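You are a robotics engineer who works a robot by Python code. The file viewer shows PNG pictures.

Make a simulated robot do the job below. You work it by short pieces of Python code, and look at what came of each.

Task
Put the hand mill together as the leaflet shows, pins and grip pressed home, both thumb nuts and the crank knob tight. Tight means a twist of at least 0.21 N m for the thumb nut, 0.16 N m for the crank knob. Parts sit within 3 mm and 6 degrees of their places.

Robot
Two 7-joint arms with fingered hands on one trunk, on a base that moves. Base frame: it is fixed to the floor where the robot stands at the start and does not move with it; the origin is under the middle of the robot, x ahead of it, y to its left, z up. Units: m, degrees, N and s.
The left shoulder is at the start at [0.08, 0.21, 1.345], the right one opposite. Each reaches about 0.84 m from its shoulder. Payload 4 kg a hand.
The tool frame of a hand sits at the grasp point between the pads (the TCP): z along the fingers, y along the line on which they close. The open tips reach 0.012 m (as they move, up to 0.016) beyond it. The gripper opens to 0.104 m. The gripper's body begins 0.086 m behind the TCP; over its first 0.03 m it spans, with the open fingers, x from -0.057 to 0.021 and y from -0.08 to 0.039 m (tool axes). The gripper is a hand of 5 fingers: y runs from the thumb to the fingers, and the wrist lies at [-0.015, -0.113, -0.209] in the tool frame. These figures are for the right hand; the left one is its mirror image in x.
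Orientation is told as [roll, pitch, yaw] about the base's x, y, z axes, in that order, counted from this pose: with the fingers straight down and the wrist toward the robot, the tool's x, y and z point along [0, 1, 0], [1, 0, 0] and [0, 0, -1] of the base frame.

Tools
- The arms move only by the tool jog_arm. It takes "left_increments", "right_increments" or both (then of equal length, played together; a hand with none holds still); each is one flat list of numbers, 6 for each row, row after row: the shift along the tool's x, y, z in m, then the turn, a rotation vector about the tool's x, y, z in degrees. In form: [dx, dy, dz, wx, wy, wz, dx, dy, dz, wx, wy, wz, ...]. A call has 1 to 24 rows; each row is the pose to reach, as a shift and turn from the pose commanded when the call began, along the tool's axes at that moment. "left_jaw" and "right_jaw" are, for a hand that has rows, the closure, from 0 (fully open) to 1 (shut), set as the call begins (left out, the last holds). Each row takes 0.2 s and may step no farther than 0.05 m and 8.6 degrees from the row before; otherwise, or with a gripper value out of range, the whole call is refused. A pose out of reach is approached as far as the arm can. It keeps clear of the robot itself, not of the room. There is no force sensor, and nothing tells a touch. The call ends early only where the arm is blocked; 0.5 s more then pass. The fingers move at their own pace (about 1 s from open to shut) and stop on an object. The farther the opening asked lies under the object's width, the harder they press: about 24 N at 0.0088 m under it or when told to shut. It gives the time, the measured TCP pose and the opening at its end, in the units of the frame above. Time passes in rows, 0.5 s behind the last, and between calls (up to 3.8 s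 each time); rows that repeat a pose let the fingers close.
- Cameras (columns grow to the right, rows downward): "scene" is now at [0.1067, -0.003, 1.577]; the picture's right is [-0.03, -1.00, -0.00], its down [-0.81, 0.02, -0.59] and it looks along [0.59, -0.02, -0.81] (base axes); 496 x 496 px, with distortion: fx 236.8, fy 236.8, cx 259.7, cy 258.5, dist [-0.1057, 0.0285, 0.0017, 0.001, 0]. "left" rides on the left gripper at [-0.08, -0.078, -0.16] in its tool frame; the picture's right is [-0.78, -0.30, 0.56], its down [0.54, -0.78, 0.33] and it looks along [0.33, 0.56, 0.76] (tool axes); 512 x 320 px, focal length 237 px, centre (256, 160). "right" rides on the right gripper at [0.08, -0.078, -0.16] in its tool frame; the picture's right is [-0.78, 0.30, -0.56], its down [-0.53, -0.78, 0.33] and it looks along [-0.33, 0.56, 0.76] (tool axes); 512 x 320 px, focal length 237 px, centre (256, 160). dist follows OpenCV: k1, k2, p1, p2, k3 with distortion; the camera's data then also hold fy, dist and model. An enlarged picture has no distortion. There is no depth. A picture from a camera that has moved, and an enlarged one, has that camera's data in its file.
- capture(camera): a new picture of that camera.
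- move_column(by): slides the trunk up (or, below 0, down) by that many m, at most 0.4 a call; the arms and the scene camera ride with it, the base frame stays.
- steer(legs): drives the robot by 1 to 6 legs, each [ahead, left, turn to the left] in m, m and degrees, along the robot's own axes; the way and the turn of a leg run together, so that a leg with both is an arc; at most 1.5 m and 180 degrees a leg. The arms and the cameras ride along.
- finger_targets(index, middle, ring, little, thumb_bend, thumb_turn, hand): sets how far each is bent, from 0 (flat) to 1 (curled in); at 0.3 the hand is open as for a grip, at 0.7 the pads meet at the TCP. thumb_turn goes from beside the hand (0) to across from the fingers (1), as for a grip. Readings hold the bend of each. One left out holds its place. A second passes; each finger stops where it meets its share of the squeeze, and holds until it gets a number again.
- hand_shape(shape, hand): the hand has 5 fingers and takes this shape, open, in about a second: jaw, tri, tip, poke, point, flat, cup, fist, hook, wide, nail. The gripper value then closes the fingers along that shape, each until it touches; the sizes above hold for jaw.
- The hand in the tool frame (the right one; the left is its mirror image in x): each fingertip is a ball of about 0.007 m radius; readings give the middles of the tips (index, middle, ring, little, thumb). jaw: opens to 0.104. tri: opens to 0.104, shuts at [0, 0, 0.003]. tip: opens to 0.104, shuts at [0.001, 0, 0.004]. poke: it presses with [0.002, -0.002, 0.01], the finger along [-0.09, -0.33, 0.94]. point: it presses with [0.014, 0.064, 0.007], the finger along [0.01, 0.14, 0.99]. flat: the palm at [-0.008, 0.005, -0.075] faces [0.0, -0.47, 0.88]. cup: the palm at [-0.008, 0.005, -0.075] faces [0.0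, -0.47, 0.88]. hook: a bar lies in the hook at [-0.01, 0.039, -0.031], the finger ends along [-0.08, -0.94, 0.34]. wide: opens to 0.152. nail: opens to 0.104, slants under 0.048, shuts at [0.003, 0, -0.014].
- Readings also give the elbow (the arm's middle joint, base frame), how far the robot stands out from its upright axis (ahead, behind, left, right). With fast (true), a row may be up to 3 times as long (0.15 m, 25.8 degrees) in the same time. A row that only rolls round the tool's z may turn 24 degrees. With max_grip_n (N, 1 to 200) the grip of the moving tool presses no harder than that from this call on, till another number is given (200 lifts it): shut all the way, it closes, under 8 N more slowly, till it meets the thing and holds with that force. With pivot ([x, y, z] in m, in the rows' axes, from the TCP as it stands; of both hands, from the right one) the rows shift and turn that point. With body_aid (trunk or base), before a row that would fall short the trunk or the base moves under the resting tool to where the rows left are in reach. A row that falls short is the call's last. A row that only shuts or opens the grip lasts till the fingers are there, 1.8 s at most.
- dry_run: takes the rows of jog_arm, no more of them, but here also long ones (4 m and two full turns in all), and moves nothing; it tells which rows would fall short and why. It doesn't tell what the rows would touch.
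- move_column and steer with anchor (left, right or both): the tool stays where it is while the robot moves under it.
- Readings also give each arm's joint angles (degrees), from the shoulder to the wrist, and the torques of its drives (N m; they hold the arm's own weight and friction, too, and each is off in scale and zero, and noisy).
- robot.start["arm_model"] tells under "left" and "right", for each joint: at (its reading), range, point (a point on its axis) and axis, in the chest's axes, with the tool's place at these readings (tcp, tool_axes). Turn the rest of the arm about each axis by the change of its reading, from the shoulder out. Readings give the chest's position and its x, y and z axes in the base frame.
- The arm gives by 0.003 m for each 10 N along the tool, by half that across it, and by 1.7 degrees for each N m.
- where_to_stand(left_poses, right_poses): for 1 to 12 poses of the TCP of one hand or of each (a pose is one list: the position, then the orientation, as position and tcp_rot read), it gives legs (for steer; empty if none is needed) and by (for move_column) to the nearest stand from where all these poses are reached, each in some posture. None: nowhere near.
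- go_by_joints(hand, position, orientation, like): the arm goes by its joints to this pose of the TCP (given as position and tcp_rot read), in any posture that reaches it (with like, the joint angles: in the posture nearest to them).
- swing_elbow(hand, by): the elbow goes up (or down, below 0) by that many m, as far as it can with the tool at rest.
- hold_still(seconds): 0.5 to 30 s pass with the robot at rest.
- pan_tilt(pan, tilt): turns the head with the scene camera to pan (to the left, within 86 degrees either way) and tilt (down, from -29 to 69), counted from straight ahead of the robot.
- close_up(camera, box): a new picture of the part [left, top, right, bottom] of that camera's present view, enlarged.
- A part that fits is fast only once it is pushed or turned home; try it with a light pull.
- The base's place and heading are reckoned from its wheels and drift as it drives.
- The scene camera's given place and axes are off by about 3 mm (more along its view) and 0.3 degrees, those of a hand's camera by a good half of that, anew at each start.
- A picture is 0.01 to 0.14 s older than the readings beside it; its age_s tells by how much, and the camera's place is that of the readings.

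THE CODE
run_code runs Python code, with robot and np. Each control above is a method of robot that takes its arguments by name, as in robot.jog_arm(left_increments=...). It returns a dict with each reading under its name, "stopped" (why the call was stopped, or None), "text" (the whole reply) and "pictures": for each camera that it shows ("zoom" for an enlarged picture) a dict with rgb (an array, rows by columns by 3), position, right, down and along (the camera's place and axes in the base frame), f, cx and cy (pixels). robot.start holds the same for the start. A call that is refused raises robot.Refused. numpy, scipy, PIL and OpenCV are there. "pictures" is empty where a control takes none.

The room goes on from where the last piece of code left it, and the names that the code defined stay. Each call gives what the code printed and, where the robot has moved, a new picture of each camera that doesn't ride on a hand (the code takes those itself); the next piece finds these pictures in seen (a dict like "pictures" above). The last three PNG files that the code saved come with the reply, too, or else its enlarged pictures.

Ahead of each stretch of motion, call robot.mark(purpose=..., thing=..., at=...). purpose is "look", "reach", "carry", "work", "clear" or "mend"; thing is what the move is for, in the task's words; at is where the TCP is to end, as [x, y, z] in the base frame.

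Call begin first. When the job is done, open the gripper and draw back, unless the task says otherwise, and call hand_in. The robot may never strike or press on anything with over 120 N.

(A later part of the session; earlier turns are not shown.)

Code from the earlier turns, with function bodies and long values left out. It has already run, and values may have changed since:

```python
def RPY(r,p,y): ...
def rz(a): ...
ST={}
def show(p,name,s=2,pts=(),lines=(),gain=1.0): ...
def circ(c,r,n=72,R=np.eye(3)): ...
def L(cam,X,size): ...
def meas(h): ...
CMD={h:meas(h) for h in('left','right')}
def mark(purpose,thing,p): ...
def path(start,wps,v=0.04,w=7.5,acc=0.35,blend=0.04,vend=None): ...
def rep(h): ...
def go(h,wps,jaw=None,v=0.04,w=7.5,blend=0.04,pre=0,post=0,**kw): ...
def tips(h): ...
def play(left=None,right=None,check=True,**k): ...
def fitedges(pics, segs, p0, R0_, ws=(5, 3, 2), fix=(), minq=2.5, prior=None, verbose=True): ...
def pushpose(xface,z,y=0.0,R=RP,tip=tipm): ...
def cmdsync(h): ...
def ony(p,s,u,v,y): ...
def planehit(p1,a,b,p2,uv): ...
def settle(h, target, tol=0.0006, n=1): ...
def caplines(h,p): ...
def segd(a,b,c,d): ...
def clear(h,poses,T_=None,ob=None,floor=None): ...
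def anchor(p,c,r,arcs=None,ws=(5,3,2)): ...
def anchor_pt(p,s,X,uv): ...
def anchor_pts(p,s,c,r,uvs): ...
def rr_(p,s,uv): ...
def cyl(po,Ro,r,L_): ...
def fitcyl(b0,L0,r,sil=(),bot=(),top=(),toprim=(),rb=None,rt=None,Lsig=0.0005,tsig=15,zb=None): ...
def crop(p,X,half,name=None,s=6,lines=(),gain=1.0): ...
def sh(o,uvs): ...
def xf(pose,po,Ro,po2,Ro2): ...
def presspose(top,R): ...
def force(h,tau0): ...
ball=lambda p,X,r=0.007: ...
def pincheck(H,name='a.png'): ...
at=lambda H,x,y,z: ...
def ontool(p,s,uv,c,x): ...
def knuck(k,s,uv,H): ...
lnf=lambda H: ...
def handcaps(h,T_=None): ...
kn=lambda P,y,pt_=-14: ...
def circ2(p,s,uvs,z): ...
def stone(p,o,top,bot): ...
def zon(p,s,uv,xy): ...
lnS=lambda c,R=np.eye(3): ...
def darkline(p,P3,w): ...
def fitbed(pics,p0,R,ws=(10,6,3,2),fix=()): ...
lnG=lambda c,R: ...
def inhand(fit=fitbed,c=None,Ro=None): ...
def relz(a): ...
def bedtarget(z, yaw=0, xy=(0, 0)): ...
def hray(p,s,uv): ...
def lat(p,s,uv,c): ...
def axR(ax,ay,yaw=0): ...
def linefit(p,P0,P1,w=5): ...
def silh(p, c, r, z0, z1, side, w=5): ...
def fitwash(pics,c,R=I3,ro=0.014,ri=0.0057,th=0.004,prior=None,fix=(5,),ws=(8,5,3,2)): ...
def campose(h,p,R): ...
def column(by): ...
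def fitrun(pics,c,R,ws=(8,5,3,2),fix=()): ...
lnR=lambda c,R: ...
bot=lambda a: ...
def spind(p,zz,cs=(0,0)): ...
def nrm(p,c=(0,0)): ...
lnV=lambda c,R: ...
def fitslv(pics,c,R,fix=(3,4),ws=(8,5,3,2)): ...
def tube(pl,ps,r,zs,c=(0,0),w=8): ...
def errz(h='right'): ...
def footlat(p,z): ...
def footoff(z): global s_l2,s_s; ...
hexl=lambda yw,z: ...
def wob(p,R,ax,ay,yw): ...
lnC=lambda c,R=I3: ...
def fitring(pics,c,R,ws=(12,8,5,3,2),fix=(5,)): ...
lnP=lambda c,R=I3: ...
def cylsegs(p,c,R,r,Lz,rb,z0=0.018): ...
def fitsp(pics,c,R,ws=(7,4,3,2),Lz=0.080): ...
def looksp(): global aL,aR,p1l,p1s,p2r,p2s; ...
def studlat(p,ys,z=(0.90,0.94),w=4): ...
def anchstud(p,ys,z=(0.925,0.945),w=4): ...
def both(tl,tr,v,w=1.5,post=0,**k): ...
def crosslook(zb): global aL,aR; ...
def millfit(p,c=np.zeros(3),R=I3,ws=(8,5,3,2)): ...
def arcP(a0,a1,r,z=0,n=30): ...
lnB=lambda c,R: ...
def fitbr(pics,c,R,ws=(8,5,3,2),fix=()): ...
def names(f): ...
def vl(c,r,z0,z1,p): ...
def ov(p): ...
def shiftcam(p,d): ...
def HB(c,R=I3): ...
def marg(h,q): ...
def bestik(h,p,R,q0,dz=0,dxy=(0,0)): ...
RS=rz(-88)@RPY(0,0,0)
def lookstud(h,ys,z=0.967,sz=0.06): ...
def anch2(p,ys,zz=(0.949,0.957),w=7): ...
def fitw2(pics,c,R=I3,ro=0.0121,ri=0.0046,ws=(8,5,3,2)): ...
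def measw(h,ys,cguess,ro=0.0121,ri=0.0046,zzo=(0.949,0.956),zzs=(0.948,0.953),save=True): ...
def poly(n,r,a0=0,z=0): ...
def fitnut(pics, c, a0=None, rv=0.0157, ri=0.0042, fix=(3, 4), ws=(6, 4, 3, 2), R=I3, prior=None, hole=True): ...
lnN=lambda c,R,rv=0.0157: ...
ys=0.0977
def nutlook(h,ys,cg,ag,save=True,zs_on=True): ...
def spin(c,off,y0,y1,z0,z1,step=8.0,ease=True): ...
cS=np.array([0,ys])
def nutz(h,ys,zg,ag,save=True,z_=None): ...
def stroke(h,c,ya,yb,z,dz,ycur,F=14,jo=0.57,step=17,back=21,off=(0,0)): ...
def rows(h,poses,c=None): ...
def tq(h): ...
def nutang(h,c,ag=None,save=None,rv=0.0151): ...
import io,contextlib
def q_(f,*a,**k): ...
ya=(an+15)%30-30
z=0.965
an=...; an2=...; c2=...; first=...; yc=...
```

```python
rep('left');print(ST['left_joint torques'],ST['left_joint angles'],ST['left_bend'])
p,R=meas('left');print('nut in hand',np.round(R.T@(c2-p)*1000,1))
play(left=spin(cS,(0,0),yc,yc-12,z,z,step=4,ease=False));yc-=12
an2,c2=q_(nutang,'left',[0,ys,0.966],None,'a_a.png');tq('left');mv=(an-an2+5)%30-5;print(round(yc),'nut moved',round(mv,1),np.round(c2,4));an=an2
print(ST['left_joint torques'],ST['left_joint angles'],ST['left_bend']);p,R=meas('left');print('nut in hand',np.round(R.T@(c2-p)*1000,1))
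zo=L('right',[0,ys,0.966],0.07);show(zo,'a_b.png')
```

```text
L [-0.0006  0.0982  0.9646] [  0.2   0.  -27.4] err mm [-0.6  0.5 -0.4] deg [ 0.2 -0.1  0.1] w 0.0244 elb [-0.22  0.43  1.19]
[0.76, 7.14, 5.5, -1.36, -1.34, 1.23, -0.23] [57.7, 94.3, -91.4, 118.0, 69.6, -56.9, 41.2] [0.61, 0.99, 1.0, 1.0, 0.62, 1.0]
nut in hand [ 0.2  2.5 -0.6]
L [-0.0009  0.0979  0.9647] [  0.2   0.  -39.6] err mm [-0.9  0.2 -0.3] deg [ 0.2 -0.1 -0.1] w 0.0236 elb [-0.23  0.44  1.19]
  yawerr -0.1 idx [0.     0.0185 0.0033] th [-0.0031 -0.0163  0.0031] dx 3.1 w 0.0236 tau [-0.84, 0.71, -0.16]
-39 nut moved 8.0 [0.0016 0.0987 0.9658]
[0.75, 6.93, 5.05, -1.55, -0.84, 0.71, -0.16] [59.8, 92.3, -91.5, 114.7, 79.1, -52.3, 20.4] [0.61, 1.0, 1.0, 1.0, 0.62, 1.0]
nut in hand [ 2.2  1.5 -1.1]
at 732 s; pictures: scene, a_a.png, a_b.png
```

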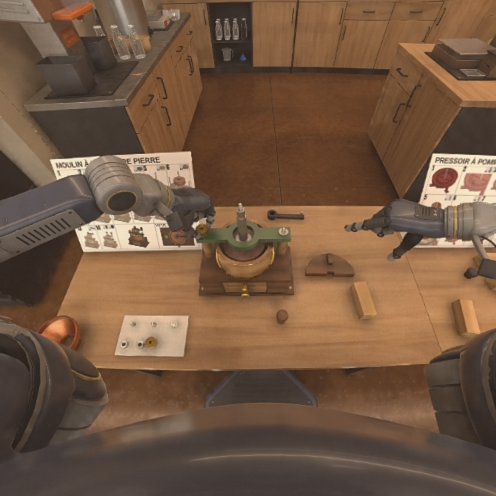

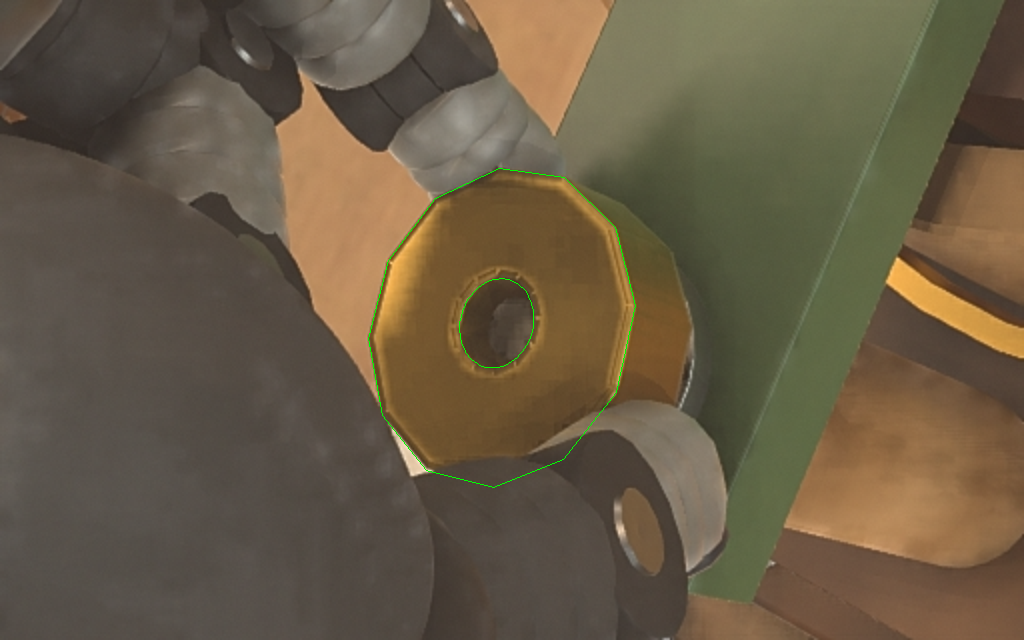

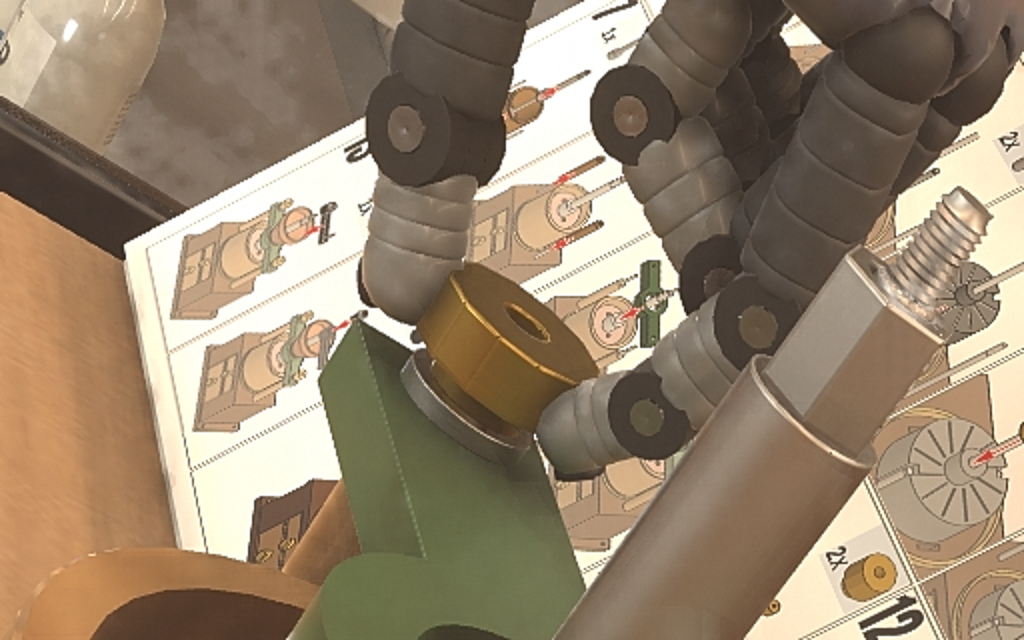

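```python
def tighten(h,c,ztop,yc,z,an,step=15,ymin=-175,nstall=2,rv=0.0151,fn=None):
    st_=0;tot=0
    while yc-step>=ymin:
        play(**{h:spin(c,(0,0),yc,yc-step,z,z,step=5,ease=False)},quiet=True);yc-=step
        an2,c2=q_(fn or nutang,h,[c[0],c[1],ztop],None,'a_a.png');mv=(an-an2+5)%30-5;an=an2;tot+=mv
        p,R=meas(h);print(round(yc),'nut moved',round(mv,1),'in hand',np.round(R.T@(c2-p)*1000,1),end='');tq(h)
        st_=st_+1 if mv<2.5 else 0
        if st_>=nstall: break
    print('total',round(tot,1));return yc,an
yc,an=tighten('left',cS,0.966,yc,z,an)
```

```text
-54 nut moved 5.8 in hand [ 1.3  0.7 -2. ]  yawerr 0.4 idx [0.     0.0185 0.0033] th [-0.003  -0.0169  0.0018] dx 3.0 w 0.0241 tau [-0.29, 0.95, -0.44]
-69 nut moved 15.1 in hand [ 3.3  0.8 -0.6]  yawerr 0.5 idx [0.     0.0185 0.0033] th [ 0.0006 -0.0177  0.0016] dx -0.6 w 0.0246 tau [0.19, 1.55, -0.51]
-84 nut moved 13.3 in hand [ 1.5  0.9 -0.3]  yawerr 0.5 idx [0.     0.0185 0.0033] th [ 0.0006 -0.0177  0.0016] dx -0.6 w 0.0245 tau [0.5, 1.47, -0.59]
-99 nut moved 13.6 in hand [1.5 0.5 0.7]  yawerr 0.8 idx [0.     0.0185 0.0033] th [ 0.0006 -0.0177  0.0016] dx -0.6 w 0.0245 tau [1.41, 0.98, -0.58]
-114 nut moved 3.4 in hand [9.8 2.5 5.4]  yawerr 0.0 idx [-0.0011  0.0156  0.0026] th [ 0.0006 -0.0174  0.0024] dx -1.7 w 0.0244 tau [0.54, 3.74, -0.92]
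-129 nut moved 20.5 in hand [ 9.4 -2.7  0.1]  yawerr -0.6 idx [-0.0031  0.0048  0.0013] th [-0.0086  0.003  -0.0029] dx 5.5 w 0.0076 tau [-0.58, 7.06, -1.21]
-144 nut moved 8.4 in hand [  0.  -13.1 -20.2]  yawerr -0.6 idx [-0.0015  0.0063  0.0018] th [-0.0088  0.0052 -0.0022] dx 7.3 w 0.0061 tau [-0.69, 6.22, -1.1]
-159 nut moved -4.7 in hand [ -0.8 -13.3 -19.1]  yawerr -0.6 idx [-0.0014  0.0069  0.0018] th [-0.0089  0.0064 -0.0033] dx 7.5 w 0.0053 tau [-0.45, 5.76, -1.09]
-174 nut moved 5.6 in hand [  5.3 -10.7   1.5]  yawerr -0.3 idx [-0.0015  0.0077  0.0026] th [-0.0098  0.0085 -0.0031] dx 8.3 w 0.0054 tau [-0.88, 4.76, -0.87]
total 80.9
at 766 s; pictures: scene, a_a.png
```

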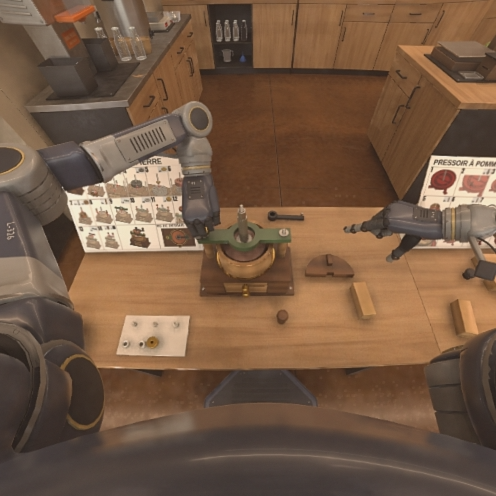

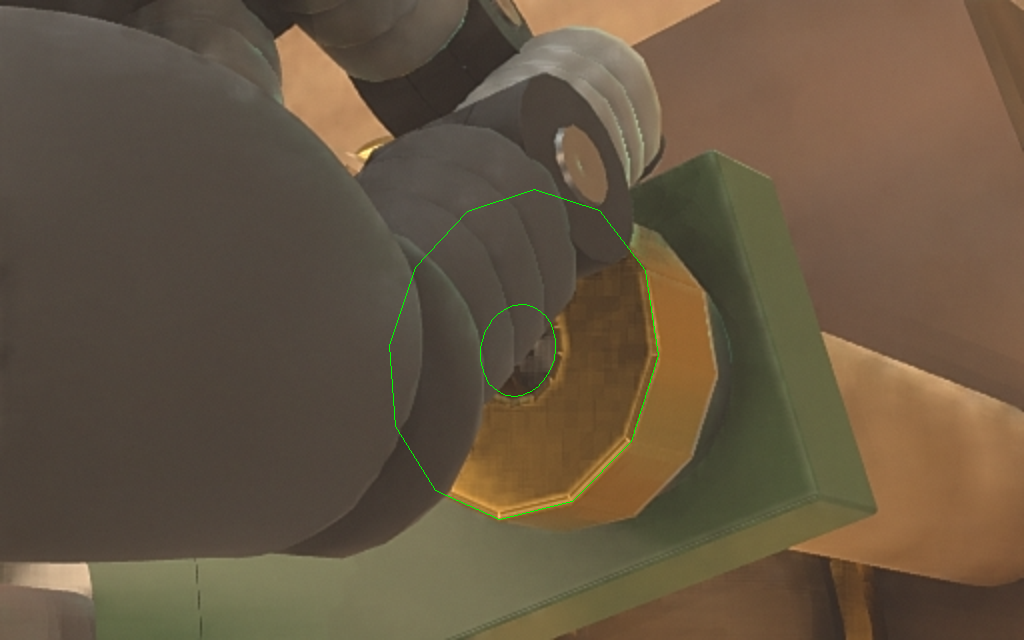

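```python
rep('left');zo=L('right',[0,ys,0.966],0.09);show(zo,'a_c.png')
p0,R0_=CMD['left']
mark('clear','thumb nut',p0+[0,0,0.03])
go('left',[(p0+[0,0,0.025],R0_)],v=0.012,jaw=0.93)
z9,a9=nutz('left',ys,0.9663,an)
an2,c2=nutang('left',[0,ys,0.966],None,'a_a.png');tq('left')
```

```text
L [-0.0089  0.1012  0.9662] [  -0.2   -0.8 -174.8] err mm [-8.9  3.5  1.2] deg [ 0.1  0.8 -0.3] w 0.0054 elb [-0.1   0.31  1.2 ]
L [0.0023 0.0973 0.9894] [   0.     0.  -174.3] err mm [ 2.3 -0.4 -0.6] deg [0.  0.  0.2] w 0.0066 elb [-0.1   0.3   1.23]
nut [0.     0.0977 0.9666] vertex 5.9 axis [0. 0.] 120
crop origin 1069 486 scale 6
nut [0.0012 0.0968 0.9625] vertex 8.2 axis [0. 0.] 107
  yawerr 0.2 idx [-0.0017  0.0108  0.0045] th [ 0.     -0.0114  0.0029] dx -1.7 w 0.0066 tau [0.71, -0.74, -0.04]
at 773 s; pictures: scene, a_c.png, a_b.png, a_a.png
```

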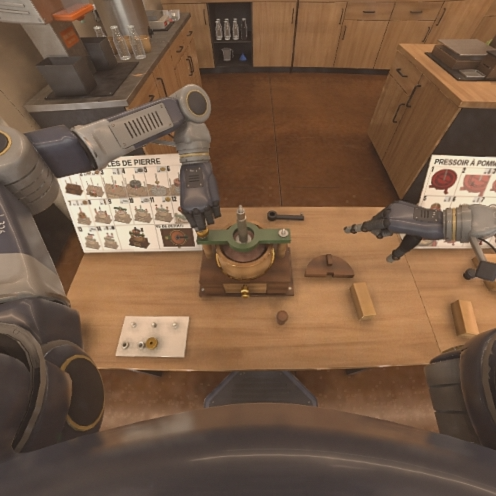

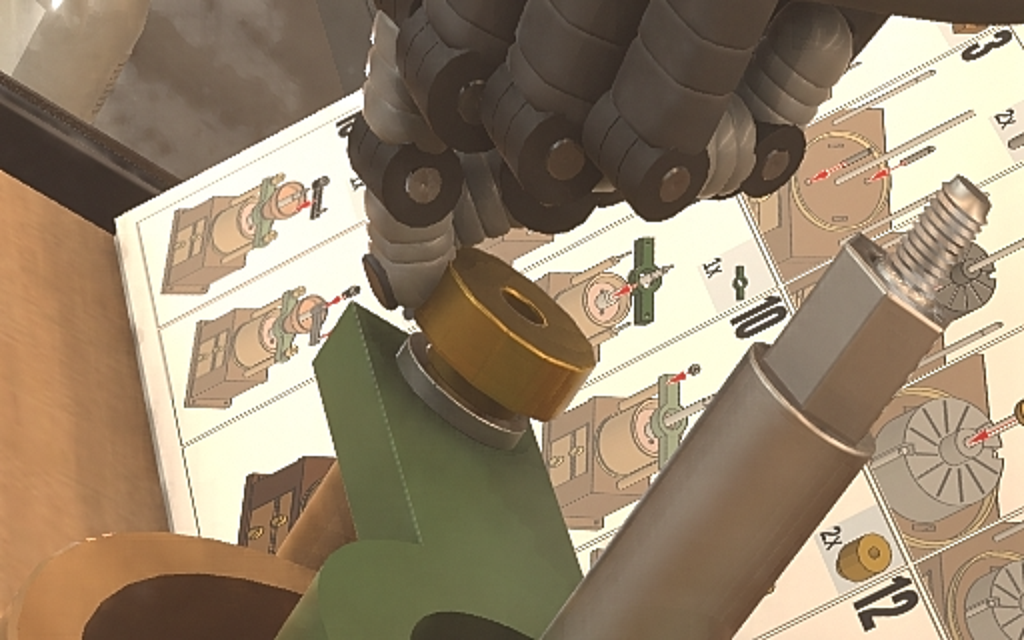

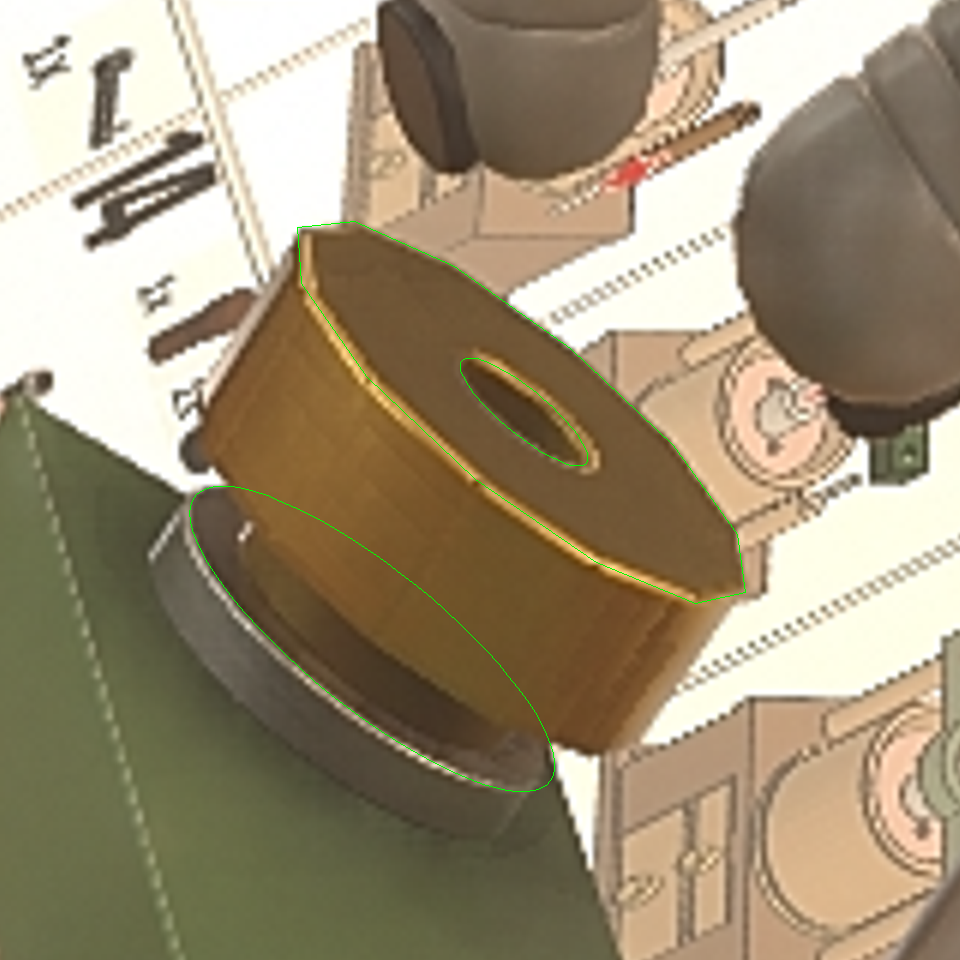

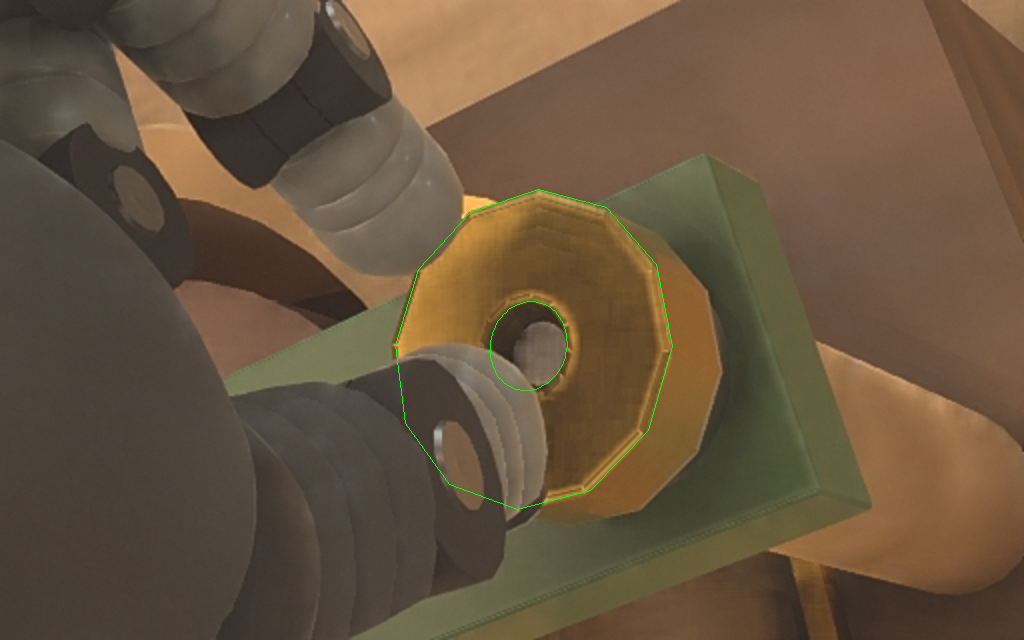

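```python
RN1=rz(-135)@RPY(0,0,0);pn=np.array([-0.2228,0.2502,0.7772])
p0,R0_=CMD['left']
mark('reach','thumb nut',pn)
wl=[(p0+[-0.02,0.005,0.012],R0_),([-0.12,0.18,0.97],rz(-155)@RPY(0,0,0)),(pn+[0.005,-0.003,0.07],RN1),(pn+[0,0,0.018],RN1)]
ps_=path(CMD['left'],wl,0.04,7.5,blend=0.03);print(clear('left',ps_[1:]),len(ps_))
ps_+=path(ps_[-1],[(pn,RN1)],0.008)
play(left=ps_,lj=0.57)
zl=L('left',[*pn[:2],0.775],0.07)
c_n1,R_n1,a_n1=fitnut([zl],[-0.2221,0.2489,0.7792],a0=0,rv=0.0151,fix=(2,3,4),ws=(14,8,4,2))
t=tips('left')[[0,4]];print(np.round(t.mean(0),4),np.round(RN1.T@(c_n1-t.mean(0))*1000,1))
c_n2,R_n2,a_n2=fitnut([zl],c_n1,a0=0,rv=0.0151,fix=(3,4),ws=(4,2));print(np.round(RN1.T@(c_n2-t.mean(0))*1000,1))
show(zl,'a_l.png',lines=lnN(c_n1,R_n1,0.0151),pts=t)
refL=L('right',[0,0.0977,0.962],0.06)
```

```text
{'spindle': (0.0663, 'f3', 0), 'studL': (0.0282, 'thumb', 0), 'studR': (0.1809, 'f3', 0), 'sleeve': (0.0659, 'f3', 0)} 13
L [-0.223   0.2509  0.7794] [   0.1    0.  -135.1] err mm [-0.2  0.7  2.2] deg [-0.1 -0.1 -0.1] w 0.0425 elb [-0.35  0.47  1.14]
nut [-0.2208  0.2487  0.7792] vertex 0.7 axis [0. 0.] 120
[-0.2227  0.2512  0.7759] [ 3.2  0.4 -3.3]
nut [-0.2208  0.2486  0.7791] vertex 0.6 axis [0. 0.] 120
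[ 3.3  0.5 -3.1]
at 781 s; pictures: scene, a_l.png
```

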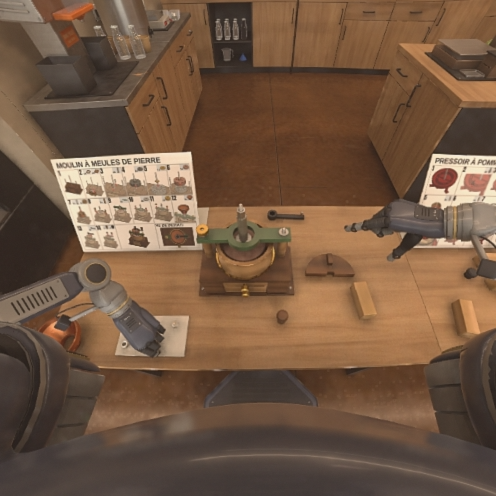

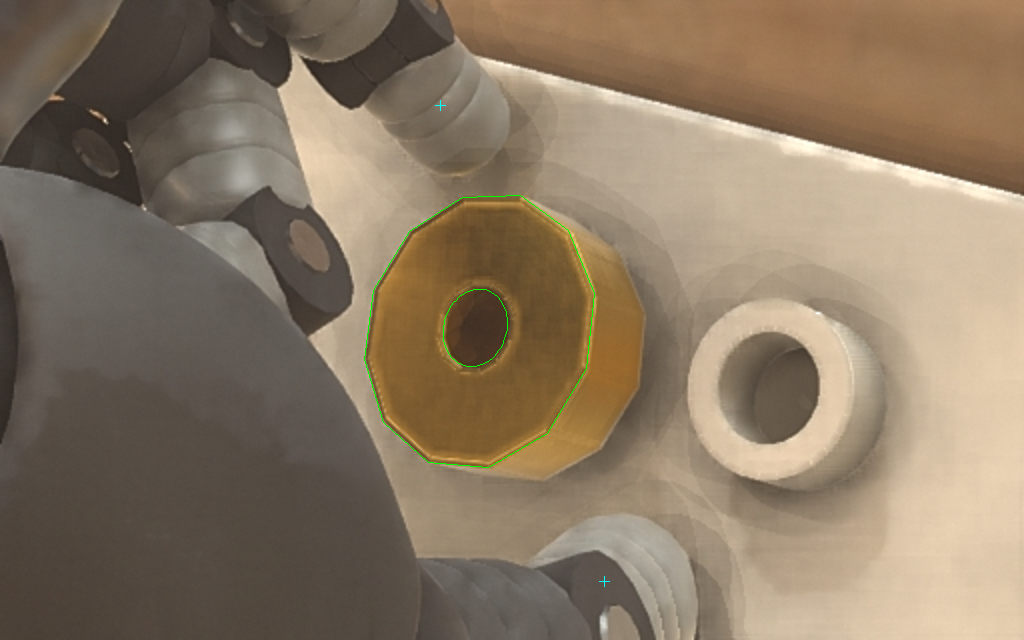

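```python
pw=CMD['left'][0]+RN1@np.array([0.0018,0.0003,0.0005])
play(left=[(pw,RN1)])
play(left=[(pw,RN1)]*2,lj=0.9,max_grip_n=14)
mark('carry','thumb nut',[0,-0.0977,0.972])
go('left',[(pw+[0,0,0.03],RN1)],v=0.014)
p,R=meas('left');zl=L('left',p,0.07)
cn,Rn,an=fitnut([zl],p+[0,0,0.001],a0=0,rv=0.0151,fix=(),prior=3,ws=(10,6,4,2));hn=R.T@(cn-p);print('in hand',np.round(hn,4))
show(zl,'a_l.png',lines=lnN(cn,Rn,0.0151))
```

```text
L [-0.2222  0.25    0.7786] [  -0.    -0.1 -135.1] err mm [-0.5  1.2  1.9] deg [-0.1  0.1 -0.1] w 0.0439 elb [-0.35  0.47  1.13]
L [-0.2209  0.2487  0.7785] [  -0.    -0.2 -135.1] err mm [0.8 0.  1.8] deg [-0.1  0.1 -0.1] w 0.0248 elb [-0.35  0.47  1.13]
L [-0.2205  0.2484  0.8061] [   0.1    0.  -135.1] err mm [ 1.2 -0.3 -0.6] deg [-0.1 -0.1 -0.1] w 0.0222 elb [-0.35  0.47  1.15]
nut [-0.2199  0.2475  0.806 ] vertex -5.6 axis [ 0.6 -0.5] 120
in hand [0.0011 0.0002 0.0001]
at 788 s; pictures: scene, a_l.png
```

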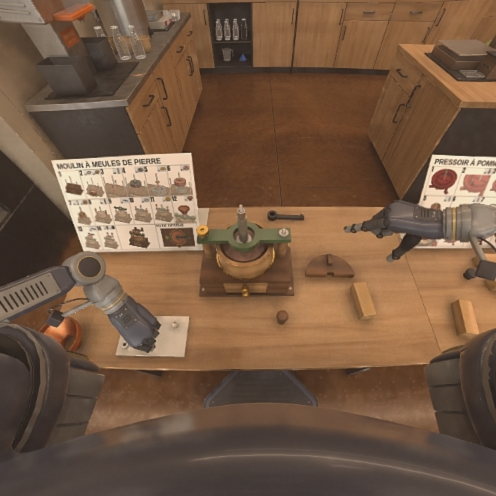

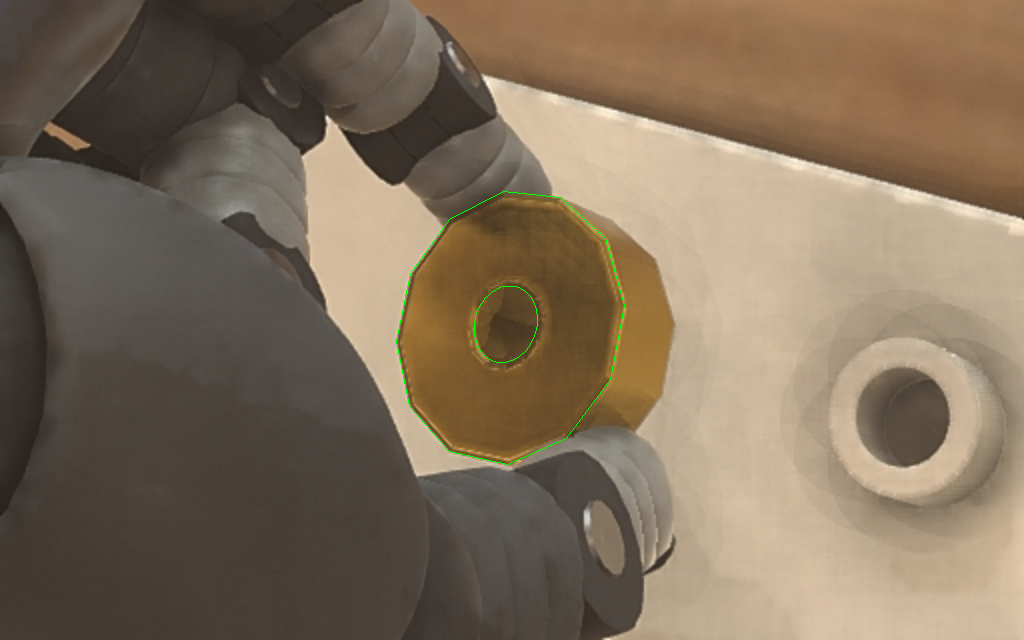

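```python
ys=-0.0977;cS=np.array([0,ys])
hc=handcaps('right',None);pR,RR=CMD['right'];obR={n+str(i):(pR+RR@a,pR+RR@b,r) for i,(n,a,b,r) in enumerate(hc)}
for yw in(40,25,10,-20,-60,-100,-140,-175): print(yw,min(v for v in clear('left',[(np.array([0,ys,0.968]),rz(yw)@RPY(0,0,0))],ob=obR).values()))
hn=np.array([0.0006,0.0,-0.0008])
pt=np.array([0.0009,ys+0.0010,0.9845])-RS@hn
wl=[([-0.19,0.2,0.93],rz(-122)@RPY(0,0,0)),([-0.115,0.0,1.0],rz(-95)@RPY(0,0,0)),([-0.075,-0.10,1.005],RS),(pt+[0,0,0.014],RS),(pt,RS)]
ps_=path(CMD['left'],wl,0.04,7.5,blend=0.03);print(clear('left',ps_[:-2]),len(ps_))
play(left=ps_)
za,zo,zs=lookstud('left',ys,0.972)
p,R=meas('left');cn,Rn,an=fitnut([zo,zs],p+R@hn,a0=-5.6+47,rv=0.0151,fix=(),prior=2,ws=(10,6,4,2))
for z_,nm in((zo,'b'),(zs,'c')): crop(z_,[0,ys,0.968],100 if nm=='b' else 80,f'a_{nm}.png',s=5,lines=lnN(cn,Rn,0.0151)+[circ([0,ys,0.9635],0.003),circ([0,ys,0.951],0.0121)]+vl([0,ys],0.004,0.951,0.9635,z_))
```

```text
40 (0.0644, 'cam', 0)
25 (0.0575, 'cam', 0)
10 (0.0647, 'cam', 0)
-20 (0.1065, 'cam', 0)
-60 (0.094, 'f0', 0)
-100 (0.0865, 'f0', 0)
-140 (0.0768, 'f3', 0)
-175 (0.07, 'f3', 0)
{'spindle': (0.0371, 'thumb', 14), 'studL': (0.118, 'thumb', 8), 'studR': (0.0277, 'f0', 14), 'sleeve': (0.0367, 'thumb', 14)} 17
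L [-0.0003 -0.0953  0.9834] [  0.1   0.1 -88.1] err mm [-0.6  1.5 -0.3] deg [ 0.1 -0.1 -0.1] w 0.0227 elb [-0.1   0.3   1.22]
nut [-0.0017 -0.097   0.9868] vertex 40.0 axis [-0.6 -1.3] 226
crop origin 731 349 scale 5
crop origin 821 890 scale 5
at 797 s; pictures: scene, a_b.png, a_c.png
```

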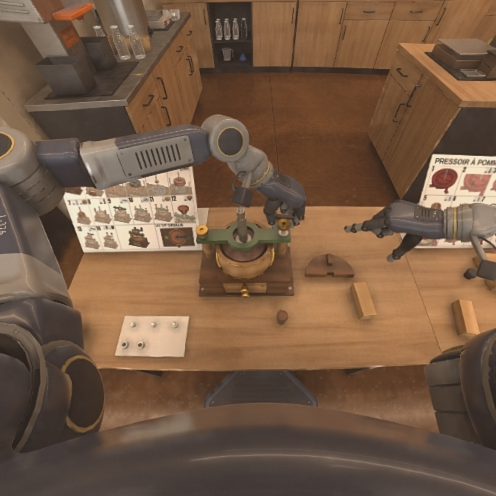

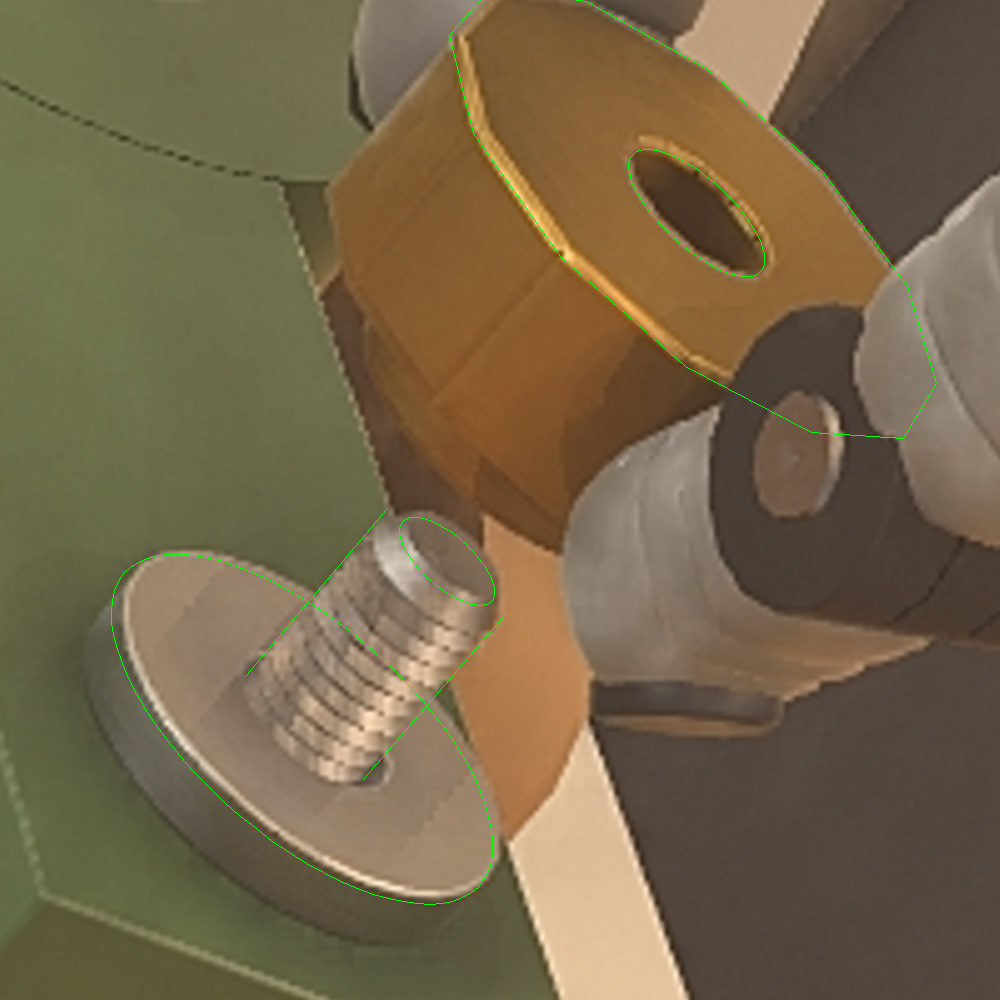

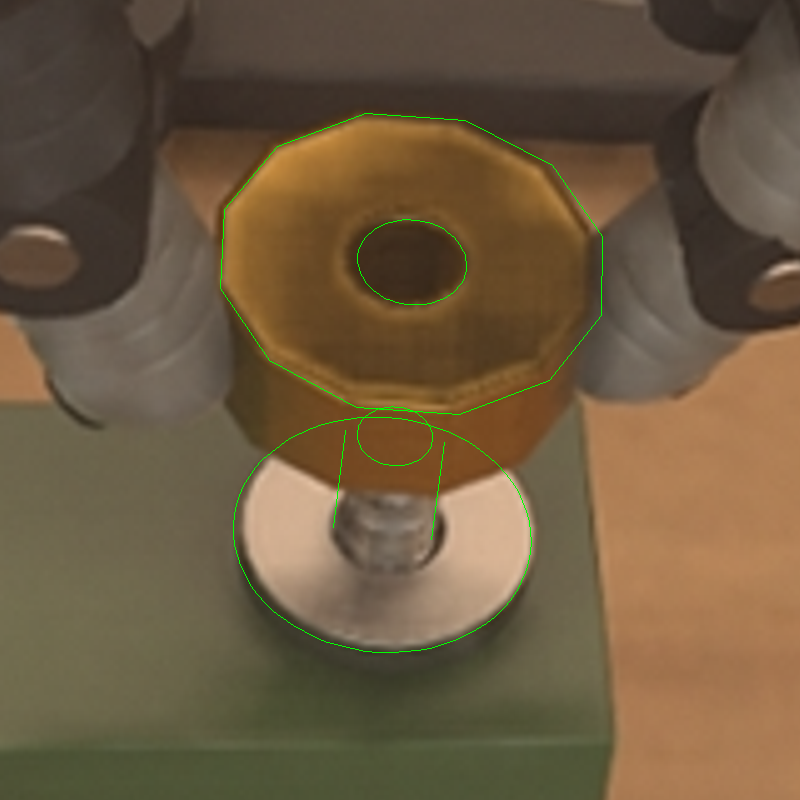

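```python
p0=CMD['left'][0]
play(left=[(p0+[0.0012,-0.0006,-0.002],RS),(p0+[0.0016,-0.0008,-0.0045],RS),(p0+[0.0016,-0.0008,-0.0058],RS)])
za,zo,zs=lookstud('left',ys,0.97)
cn,Rn,an=fitnut([zo,zs],np.array([0,ys,0.981]),a0=an,rv=0.0151,fix=(),prior=2,ws=(10,6,4,2))
for z_,nm in((zo,'b'),(zs,'c')): crop(z_,[0,ys,0.968],100 if nm=='b' else 80,f'a_{nm}.png',s=5,lines=lnN(cn,Rn,0.0151)+[circ([0,ys,0.9635],0.003),circ([0,ys,0.951],0.0121)]+vl([0,ys],0.004,0.951,0.9635,z_))
```

```text
L [ 0.0029 -0.0979  0.9787] [  0.1   0.1 -88.1] err mm [ 1.  -0.4  0.8] deg [ 0.1 -0.1 -0.1] w 0.0217 elb [-0.1   0.29  1.22]
nut [ 0.0014 -0.098   0.981 ] vertex 36.4 axis [-0.3 -2. ] 218
crop origin 762 333 scale 5
crop origin 836 875 scale 5
at 802 s; pictures: scene, a_b.png, a_c.png
```

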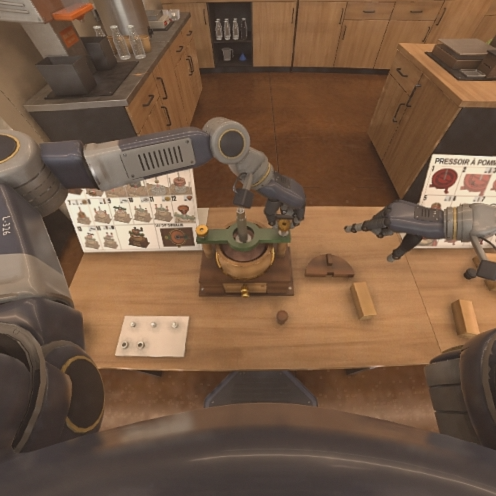

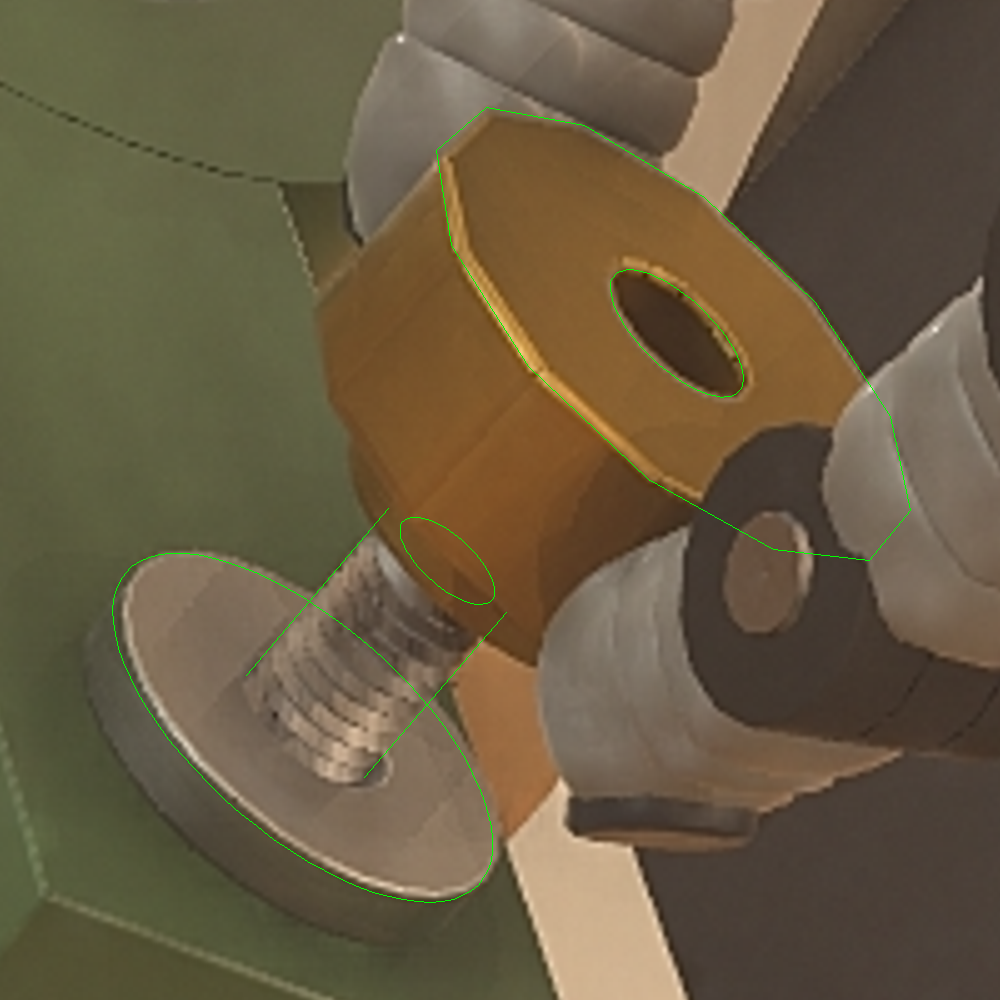

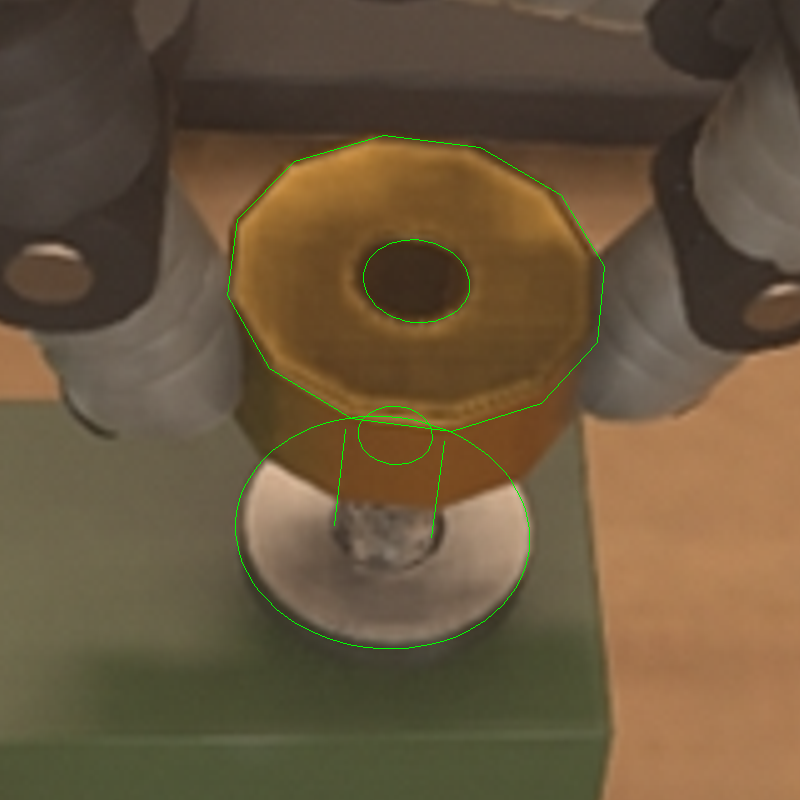

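```python
p0=CMD['left'][0]
play(left=[(p0+[-0.001,0,-0.0005],RS),(p0+[-0.0011,0,-0.002],RS),(p0+[-0.0011,0,-0.004],RS),(p0+[-0.0011,0,-0.0065],RS)])
za,zo,zs=lookstud('left',ys,0.966)
cn,Rn,an=fitnut([zo,zs],np.array([0,ys,0.975]),a0=an,rv=0.0151,fix=(),prior=2,ws=(10,6,4,2))
crop(zo,[0,ys,0.965],100,f'a_b.png',s=5,lines=lnN(cn,Rn,0.0151)+[circ([0,ys,0.951],0.0121)]);print(CMD['left'][0])
```

```text
L [ 0.0023 -0.0975  0.9719] [  0.1   0.1 -88.1] err mm [1.5 0.  0.5] deg [ 0.1 -0.1 -0.1] w 0.0214 elb [-0.1   0.3   1.21]
nut [-0.     -0.0981  0.975 ] vertex 37.7 axis [ 0.9 -2.1] 220
crop origin 771 314 scale 5
[ 0.0008 -0.0975  0.9714]
at 807 s; pictures: scene, a_b.png
```

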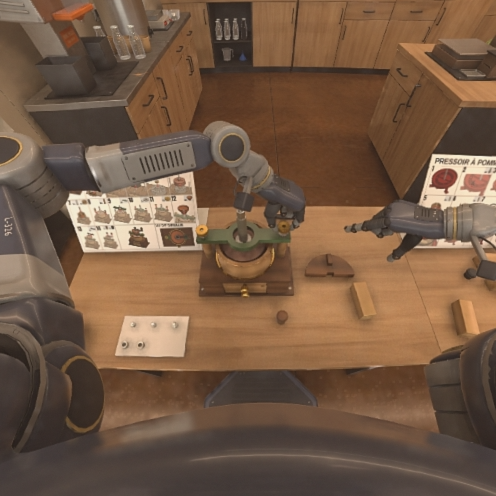

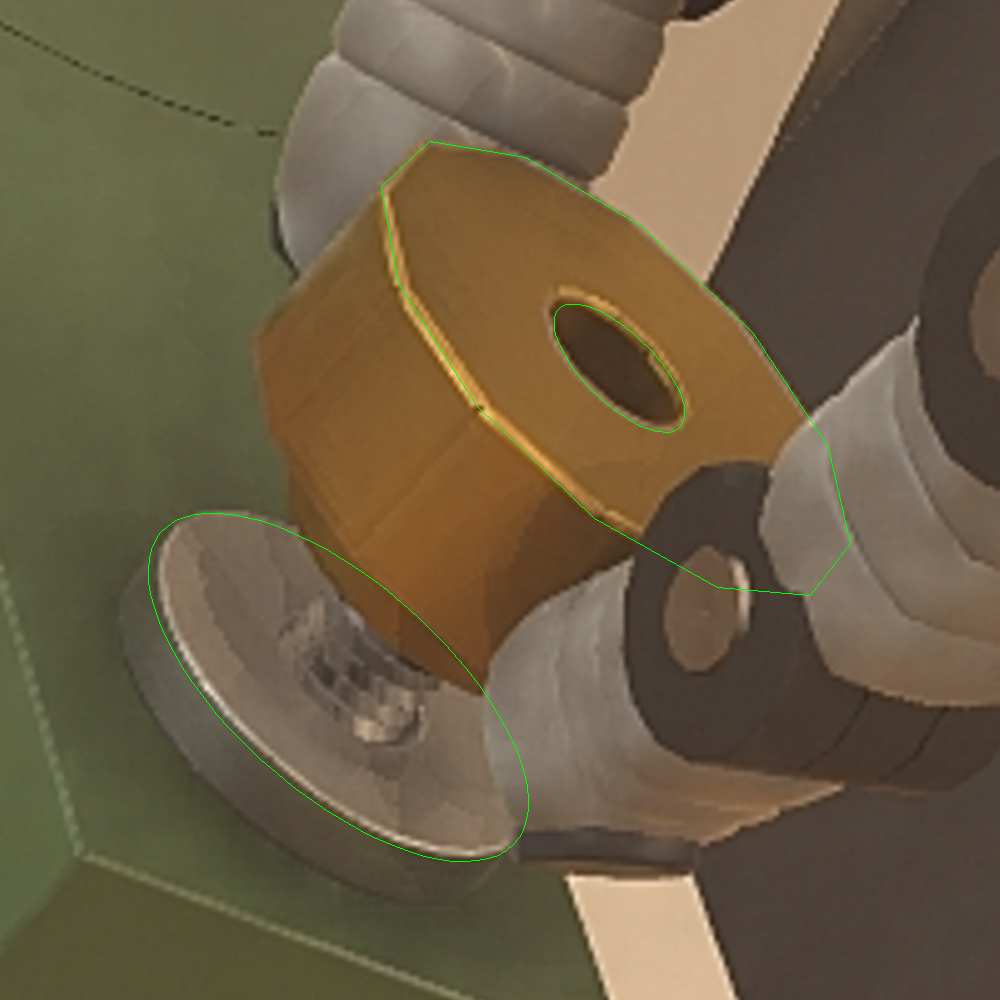

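```python
p0=CMD['left'][0];off=(RS.T@np.r_[cS-p0[:2],0])[:2]
mark('work','thumb nut',[0,ys,0.965])
play(left=[(p0-[0,0,0.0015],RS)]+spin(cS,off,-88,-170,p0[2]-0.002,p0[2]-0.0035,step=10));yc=-170
zc_,ac=nutz('left',ys,0.9716,an-82);zs_=[zc_]
for k in range(2):
    stroke('left',cS,37,-173,zc_-0.0022,0.0007,yc);yc=-173
    zc_,ac=nutz('left',ys,zc_-0.0007,None);zs_.append(zc_)
print(np.round(zs_,4),ST['left_joint angles'])
```

```text
L [ 0.0005 -0.098   0.9701] [   0.    -0.1 -170.1] err mm [0.2 0.5 2.2] deg [-0.   0.1 -0.1] w 0.0234 elb [-0.07  0.15  1.17]
nut [ 0.     -0.0977  0.9713] vertex -42.8 axis [0. 0.] 98
crop origin 1062 492 scale 6
L [ 0.0011 -0.0975  0.9688] [   0.4   -0.4 -173.1] err mm [1.1 0.2 0.4] deg [-0.4  0.3 -0.1] w 0.0219 elb [-0.07  0.14  1.17]
   tips [-0.0005, 0.0167, 0.0039] [-0.0004, -0.0195, 0.0031] 823.1
nut [ 0.     -0.0977  0.9706] vertex 28.2 axis [0. 0.] 101
crop origin 1060 486 scale 6
L [ 0.0017 -0.0989  0.9678] [   0.5   -0.2 -173. ] err mm [ 1.7 -1.2  0.1] deg [-0.5  0.1  0. ] w 0.0253 elb [-0.07  0.14  1.17]
   tips [0.0002, 0.0174, 0.0029] [-0.0017, -0.0187, 0.0035] 835.3
nut [ 0.     -0.0977  0.9698] vertex -6.5 axis [0. 0.] 102
crop origin 1062 489 scale 6
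[0.9713 0.9706 0.9698] [-9.1, 89.2, -86.6, 38.6, 119.2, -110.7, -118.3]
at 836 s; pictures: scene, a_b.png
```

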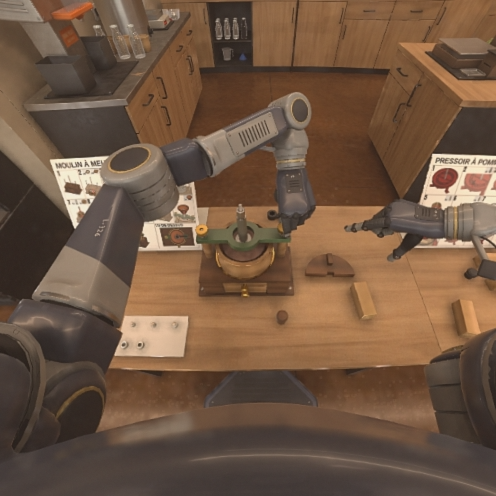

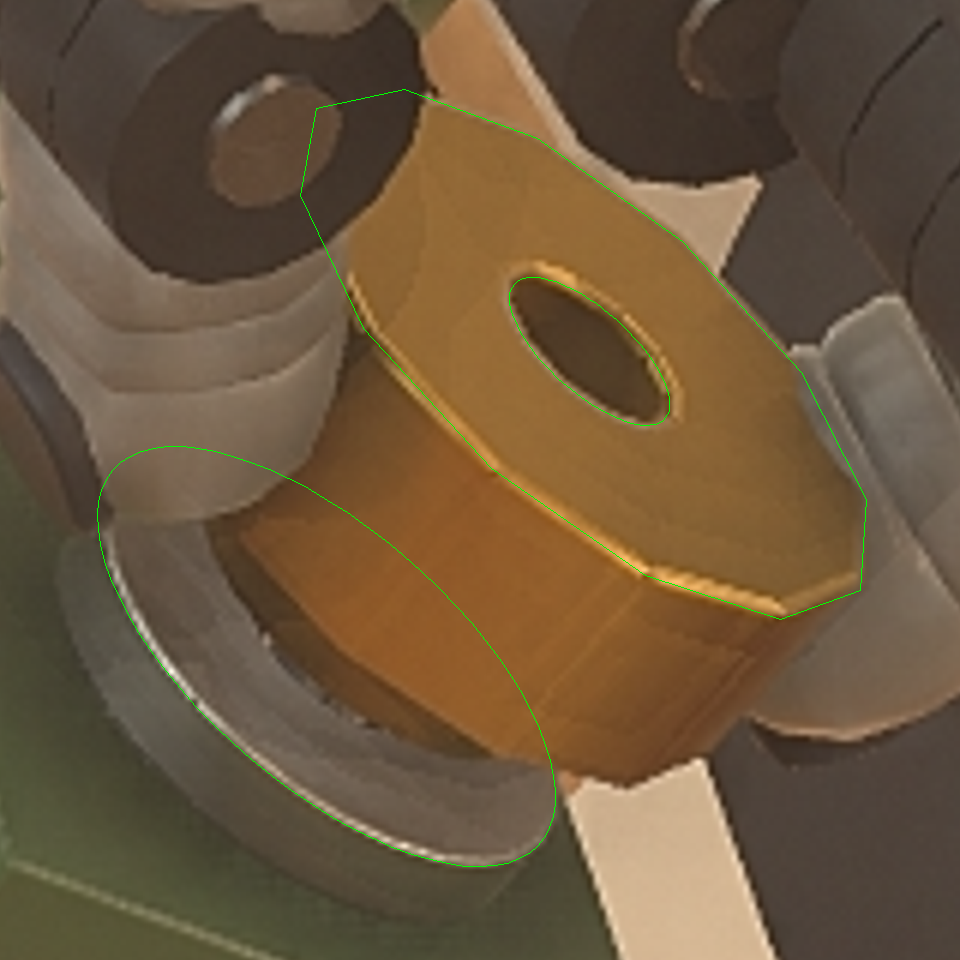

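```python
for k in range(4):
    stroke('left',cS,37,-173,zc_-0.002,0.0007,yc);yc=-173
    zc_,ac=q_(nutz,'left',ys,zc_-0.0007,None);zs_.append(zc_);print(round(zc_,4),round(ac%30,1))
    if zc_<0.96745 or ST['left_width']<0.019: break
print(np.round(zs_,4))
```

```text
L [ 0.0015 -0.0976  0.9668] [   0.4   -0.3 -172.6] err mm [ 1.5  0.1 -0.3] deg [-0.4  0.2  0.4] w 0.0261 elb [-0.07  0.14  1.17]
   tips [0.0, 0.0183, 0.0031] [-0.0008, -0.0185, 0.0031] 847.2
0.9691 11.5
L [ 0.002  -0.0988  0.9671] [   0.6   -0.2 -172.9] err mm [ 2.  -1.1  0.7] deg [-0.6  0.1  0.1] w 0.023 elb [-0.07  0.14  1.17]
   tips [-0.0005, 0.0175, 0.0036] [-0.0021, -0.0208, 0.0029] 859.5
0.9684 10.2
L [ 0.0021 -0.0994  0.9669] [   0.8   -0.2 -172.8] err mm [ 2.1 -1.7  1.2] deg [-0.8  0.1  0.2] w 0.0244 elb [-0.07  0.14  1.17]
   tips [-0.0003, 0.018, 0.0034] [-0.0008, -0.0199, 0.0039] 871.3
0.9677 3.9
L [ 0.0029 -0.0998  0.9651] [   0.8   -0.2 -172.8] err mm [ 2.9 -2.1  0.1] deg [-0.8  0.1  0.2] w 0.0226 elb [-0.07  0.14  1.17]
   tips [0.0003, 0.0179, 0.0044] [-0.0007, -0.0186, 0.0024] 883.4
0.967 11.9
[0.9713 0.9706 0.9698 0.9691 0.9684 0.9677 0.967 ]
at 884 s; pictures: scene, a_b.png
```

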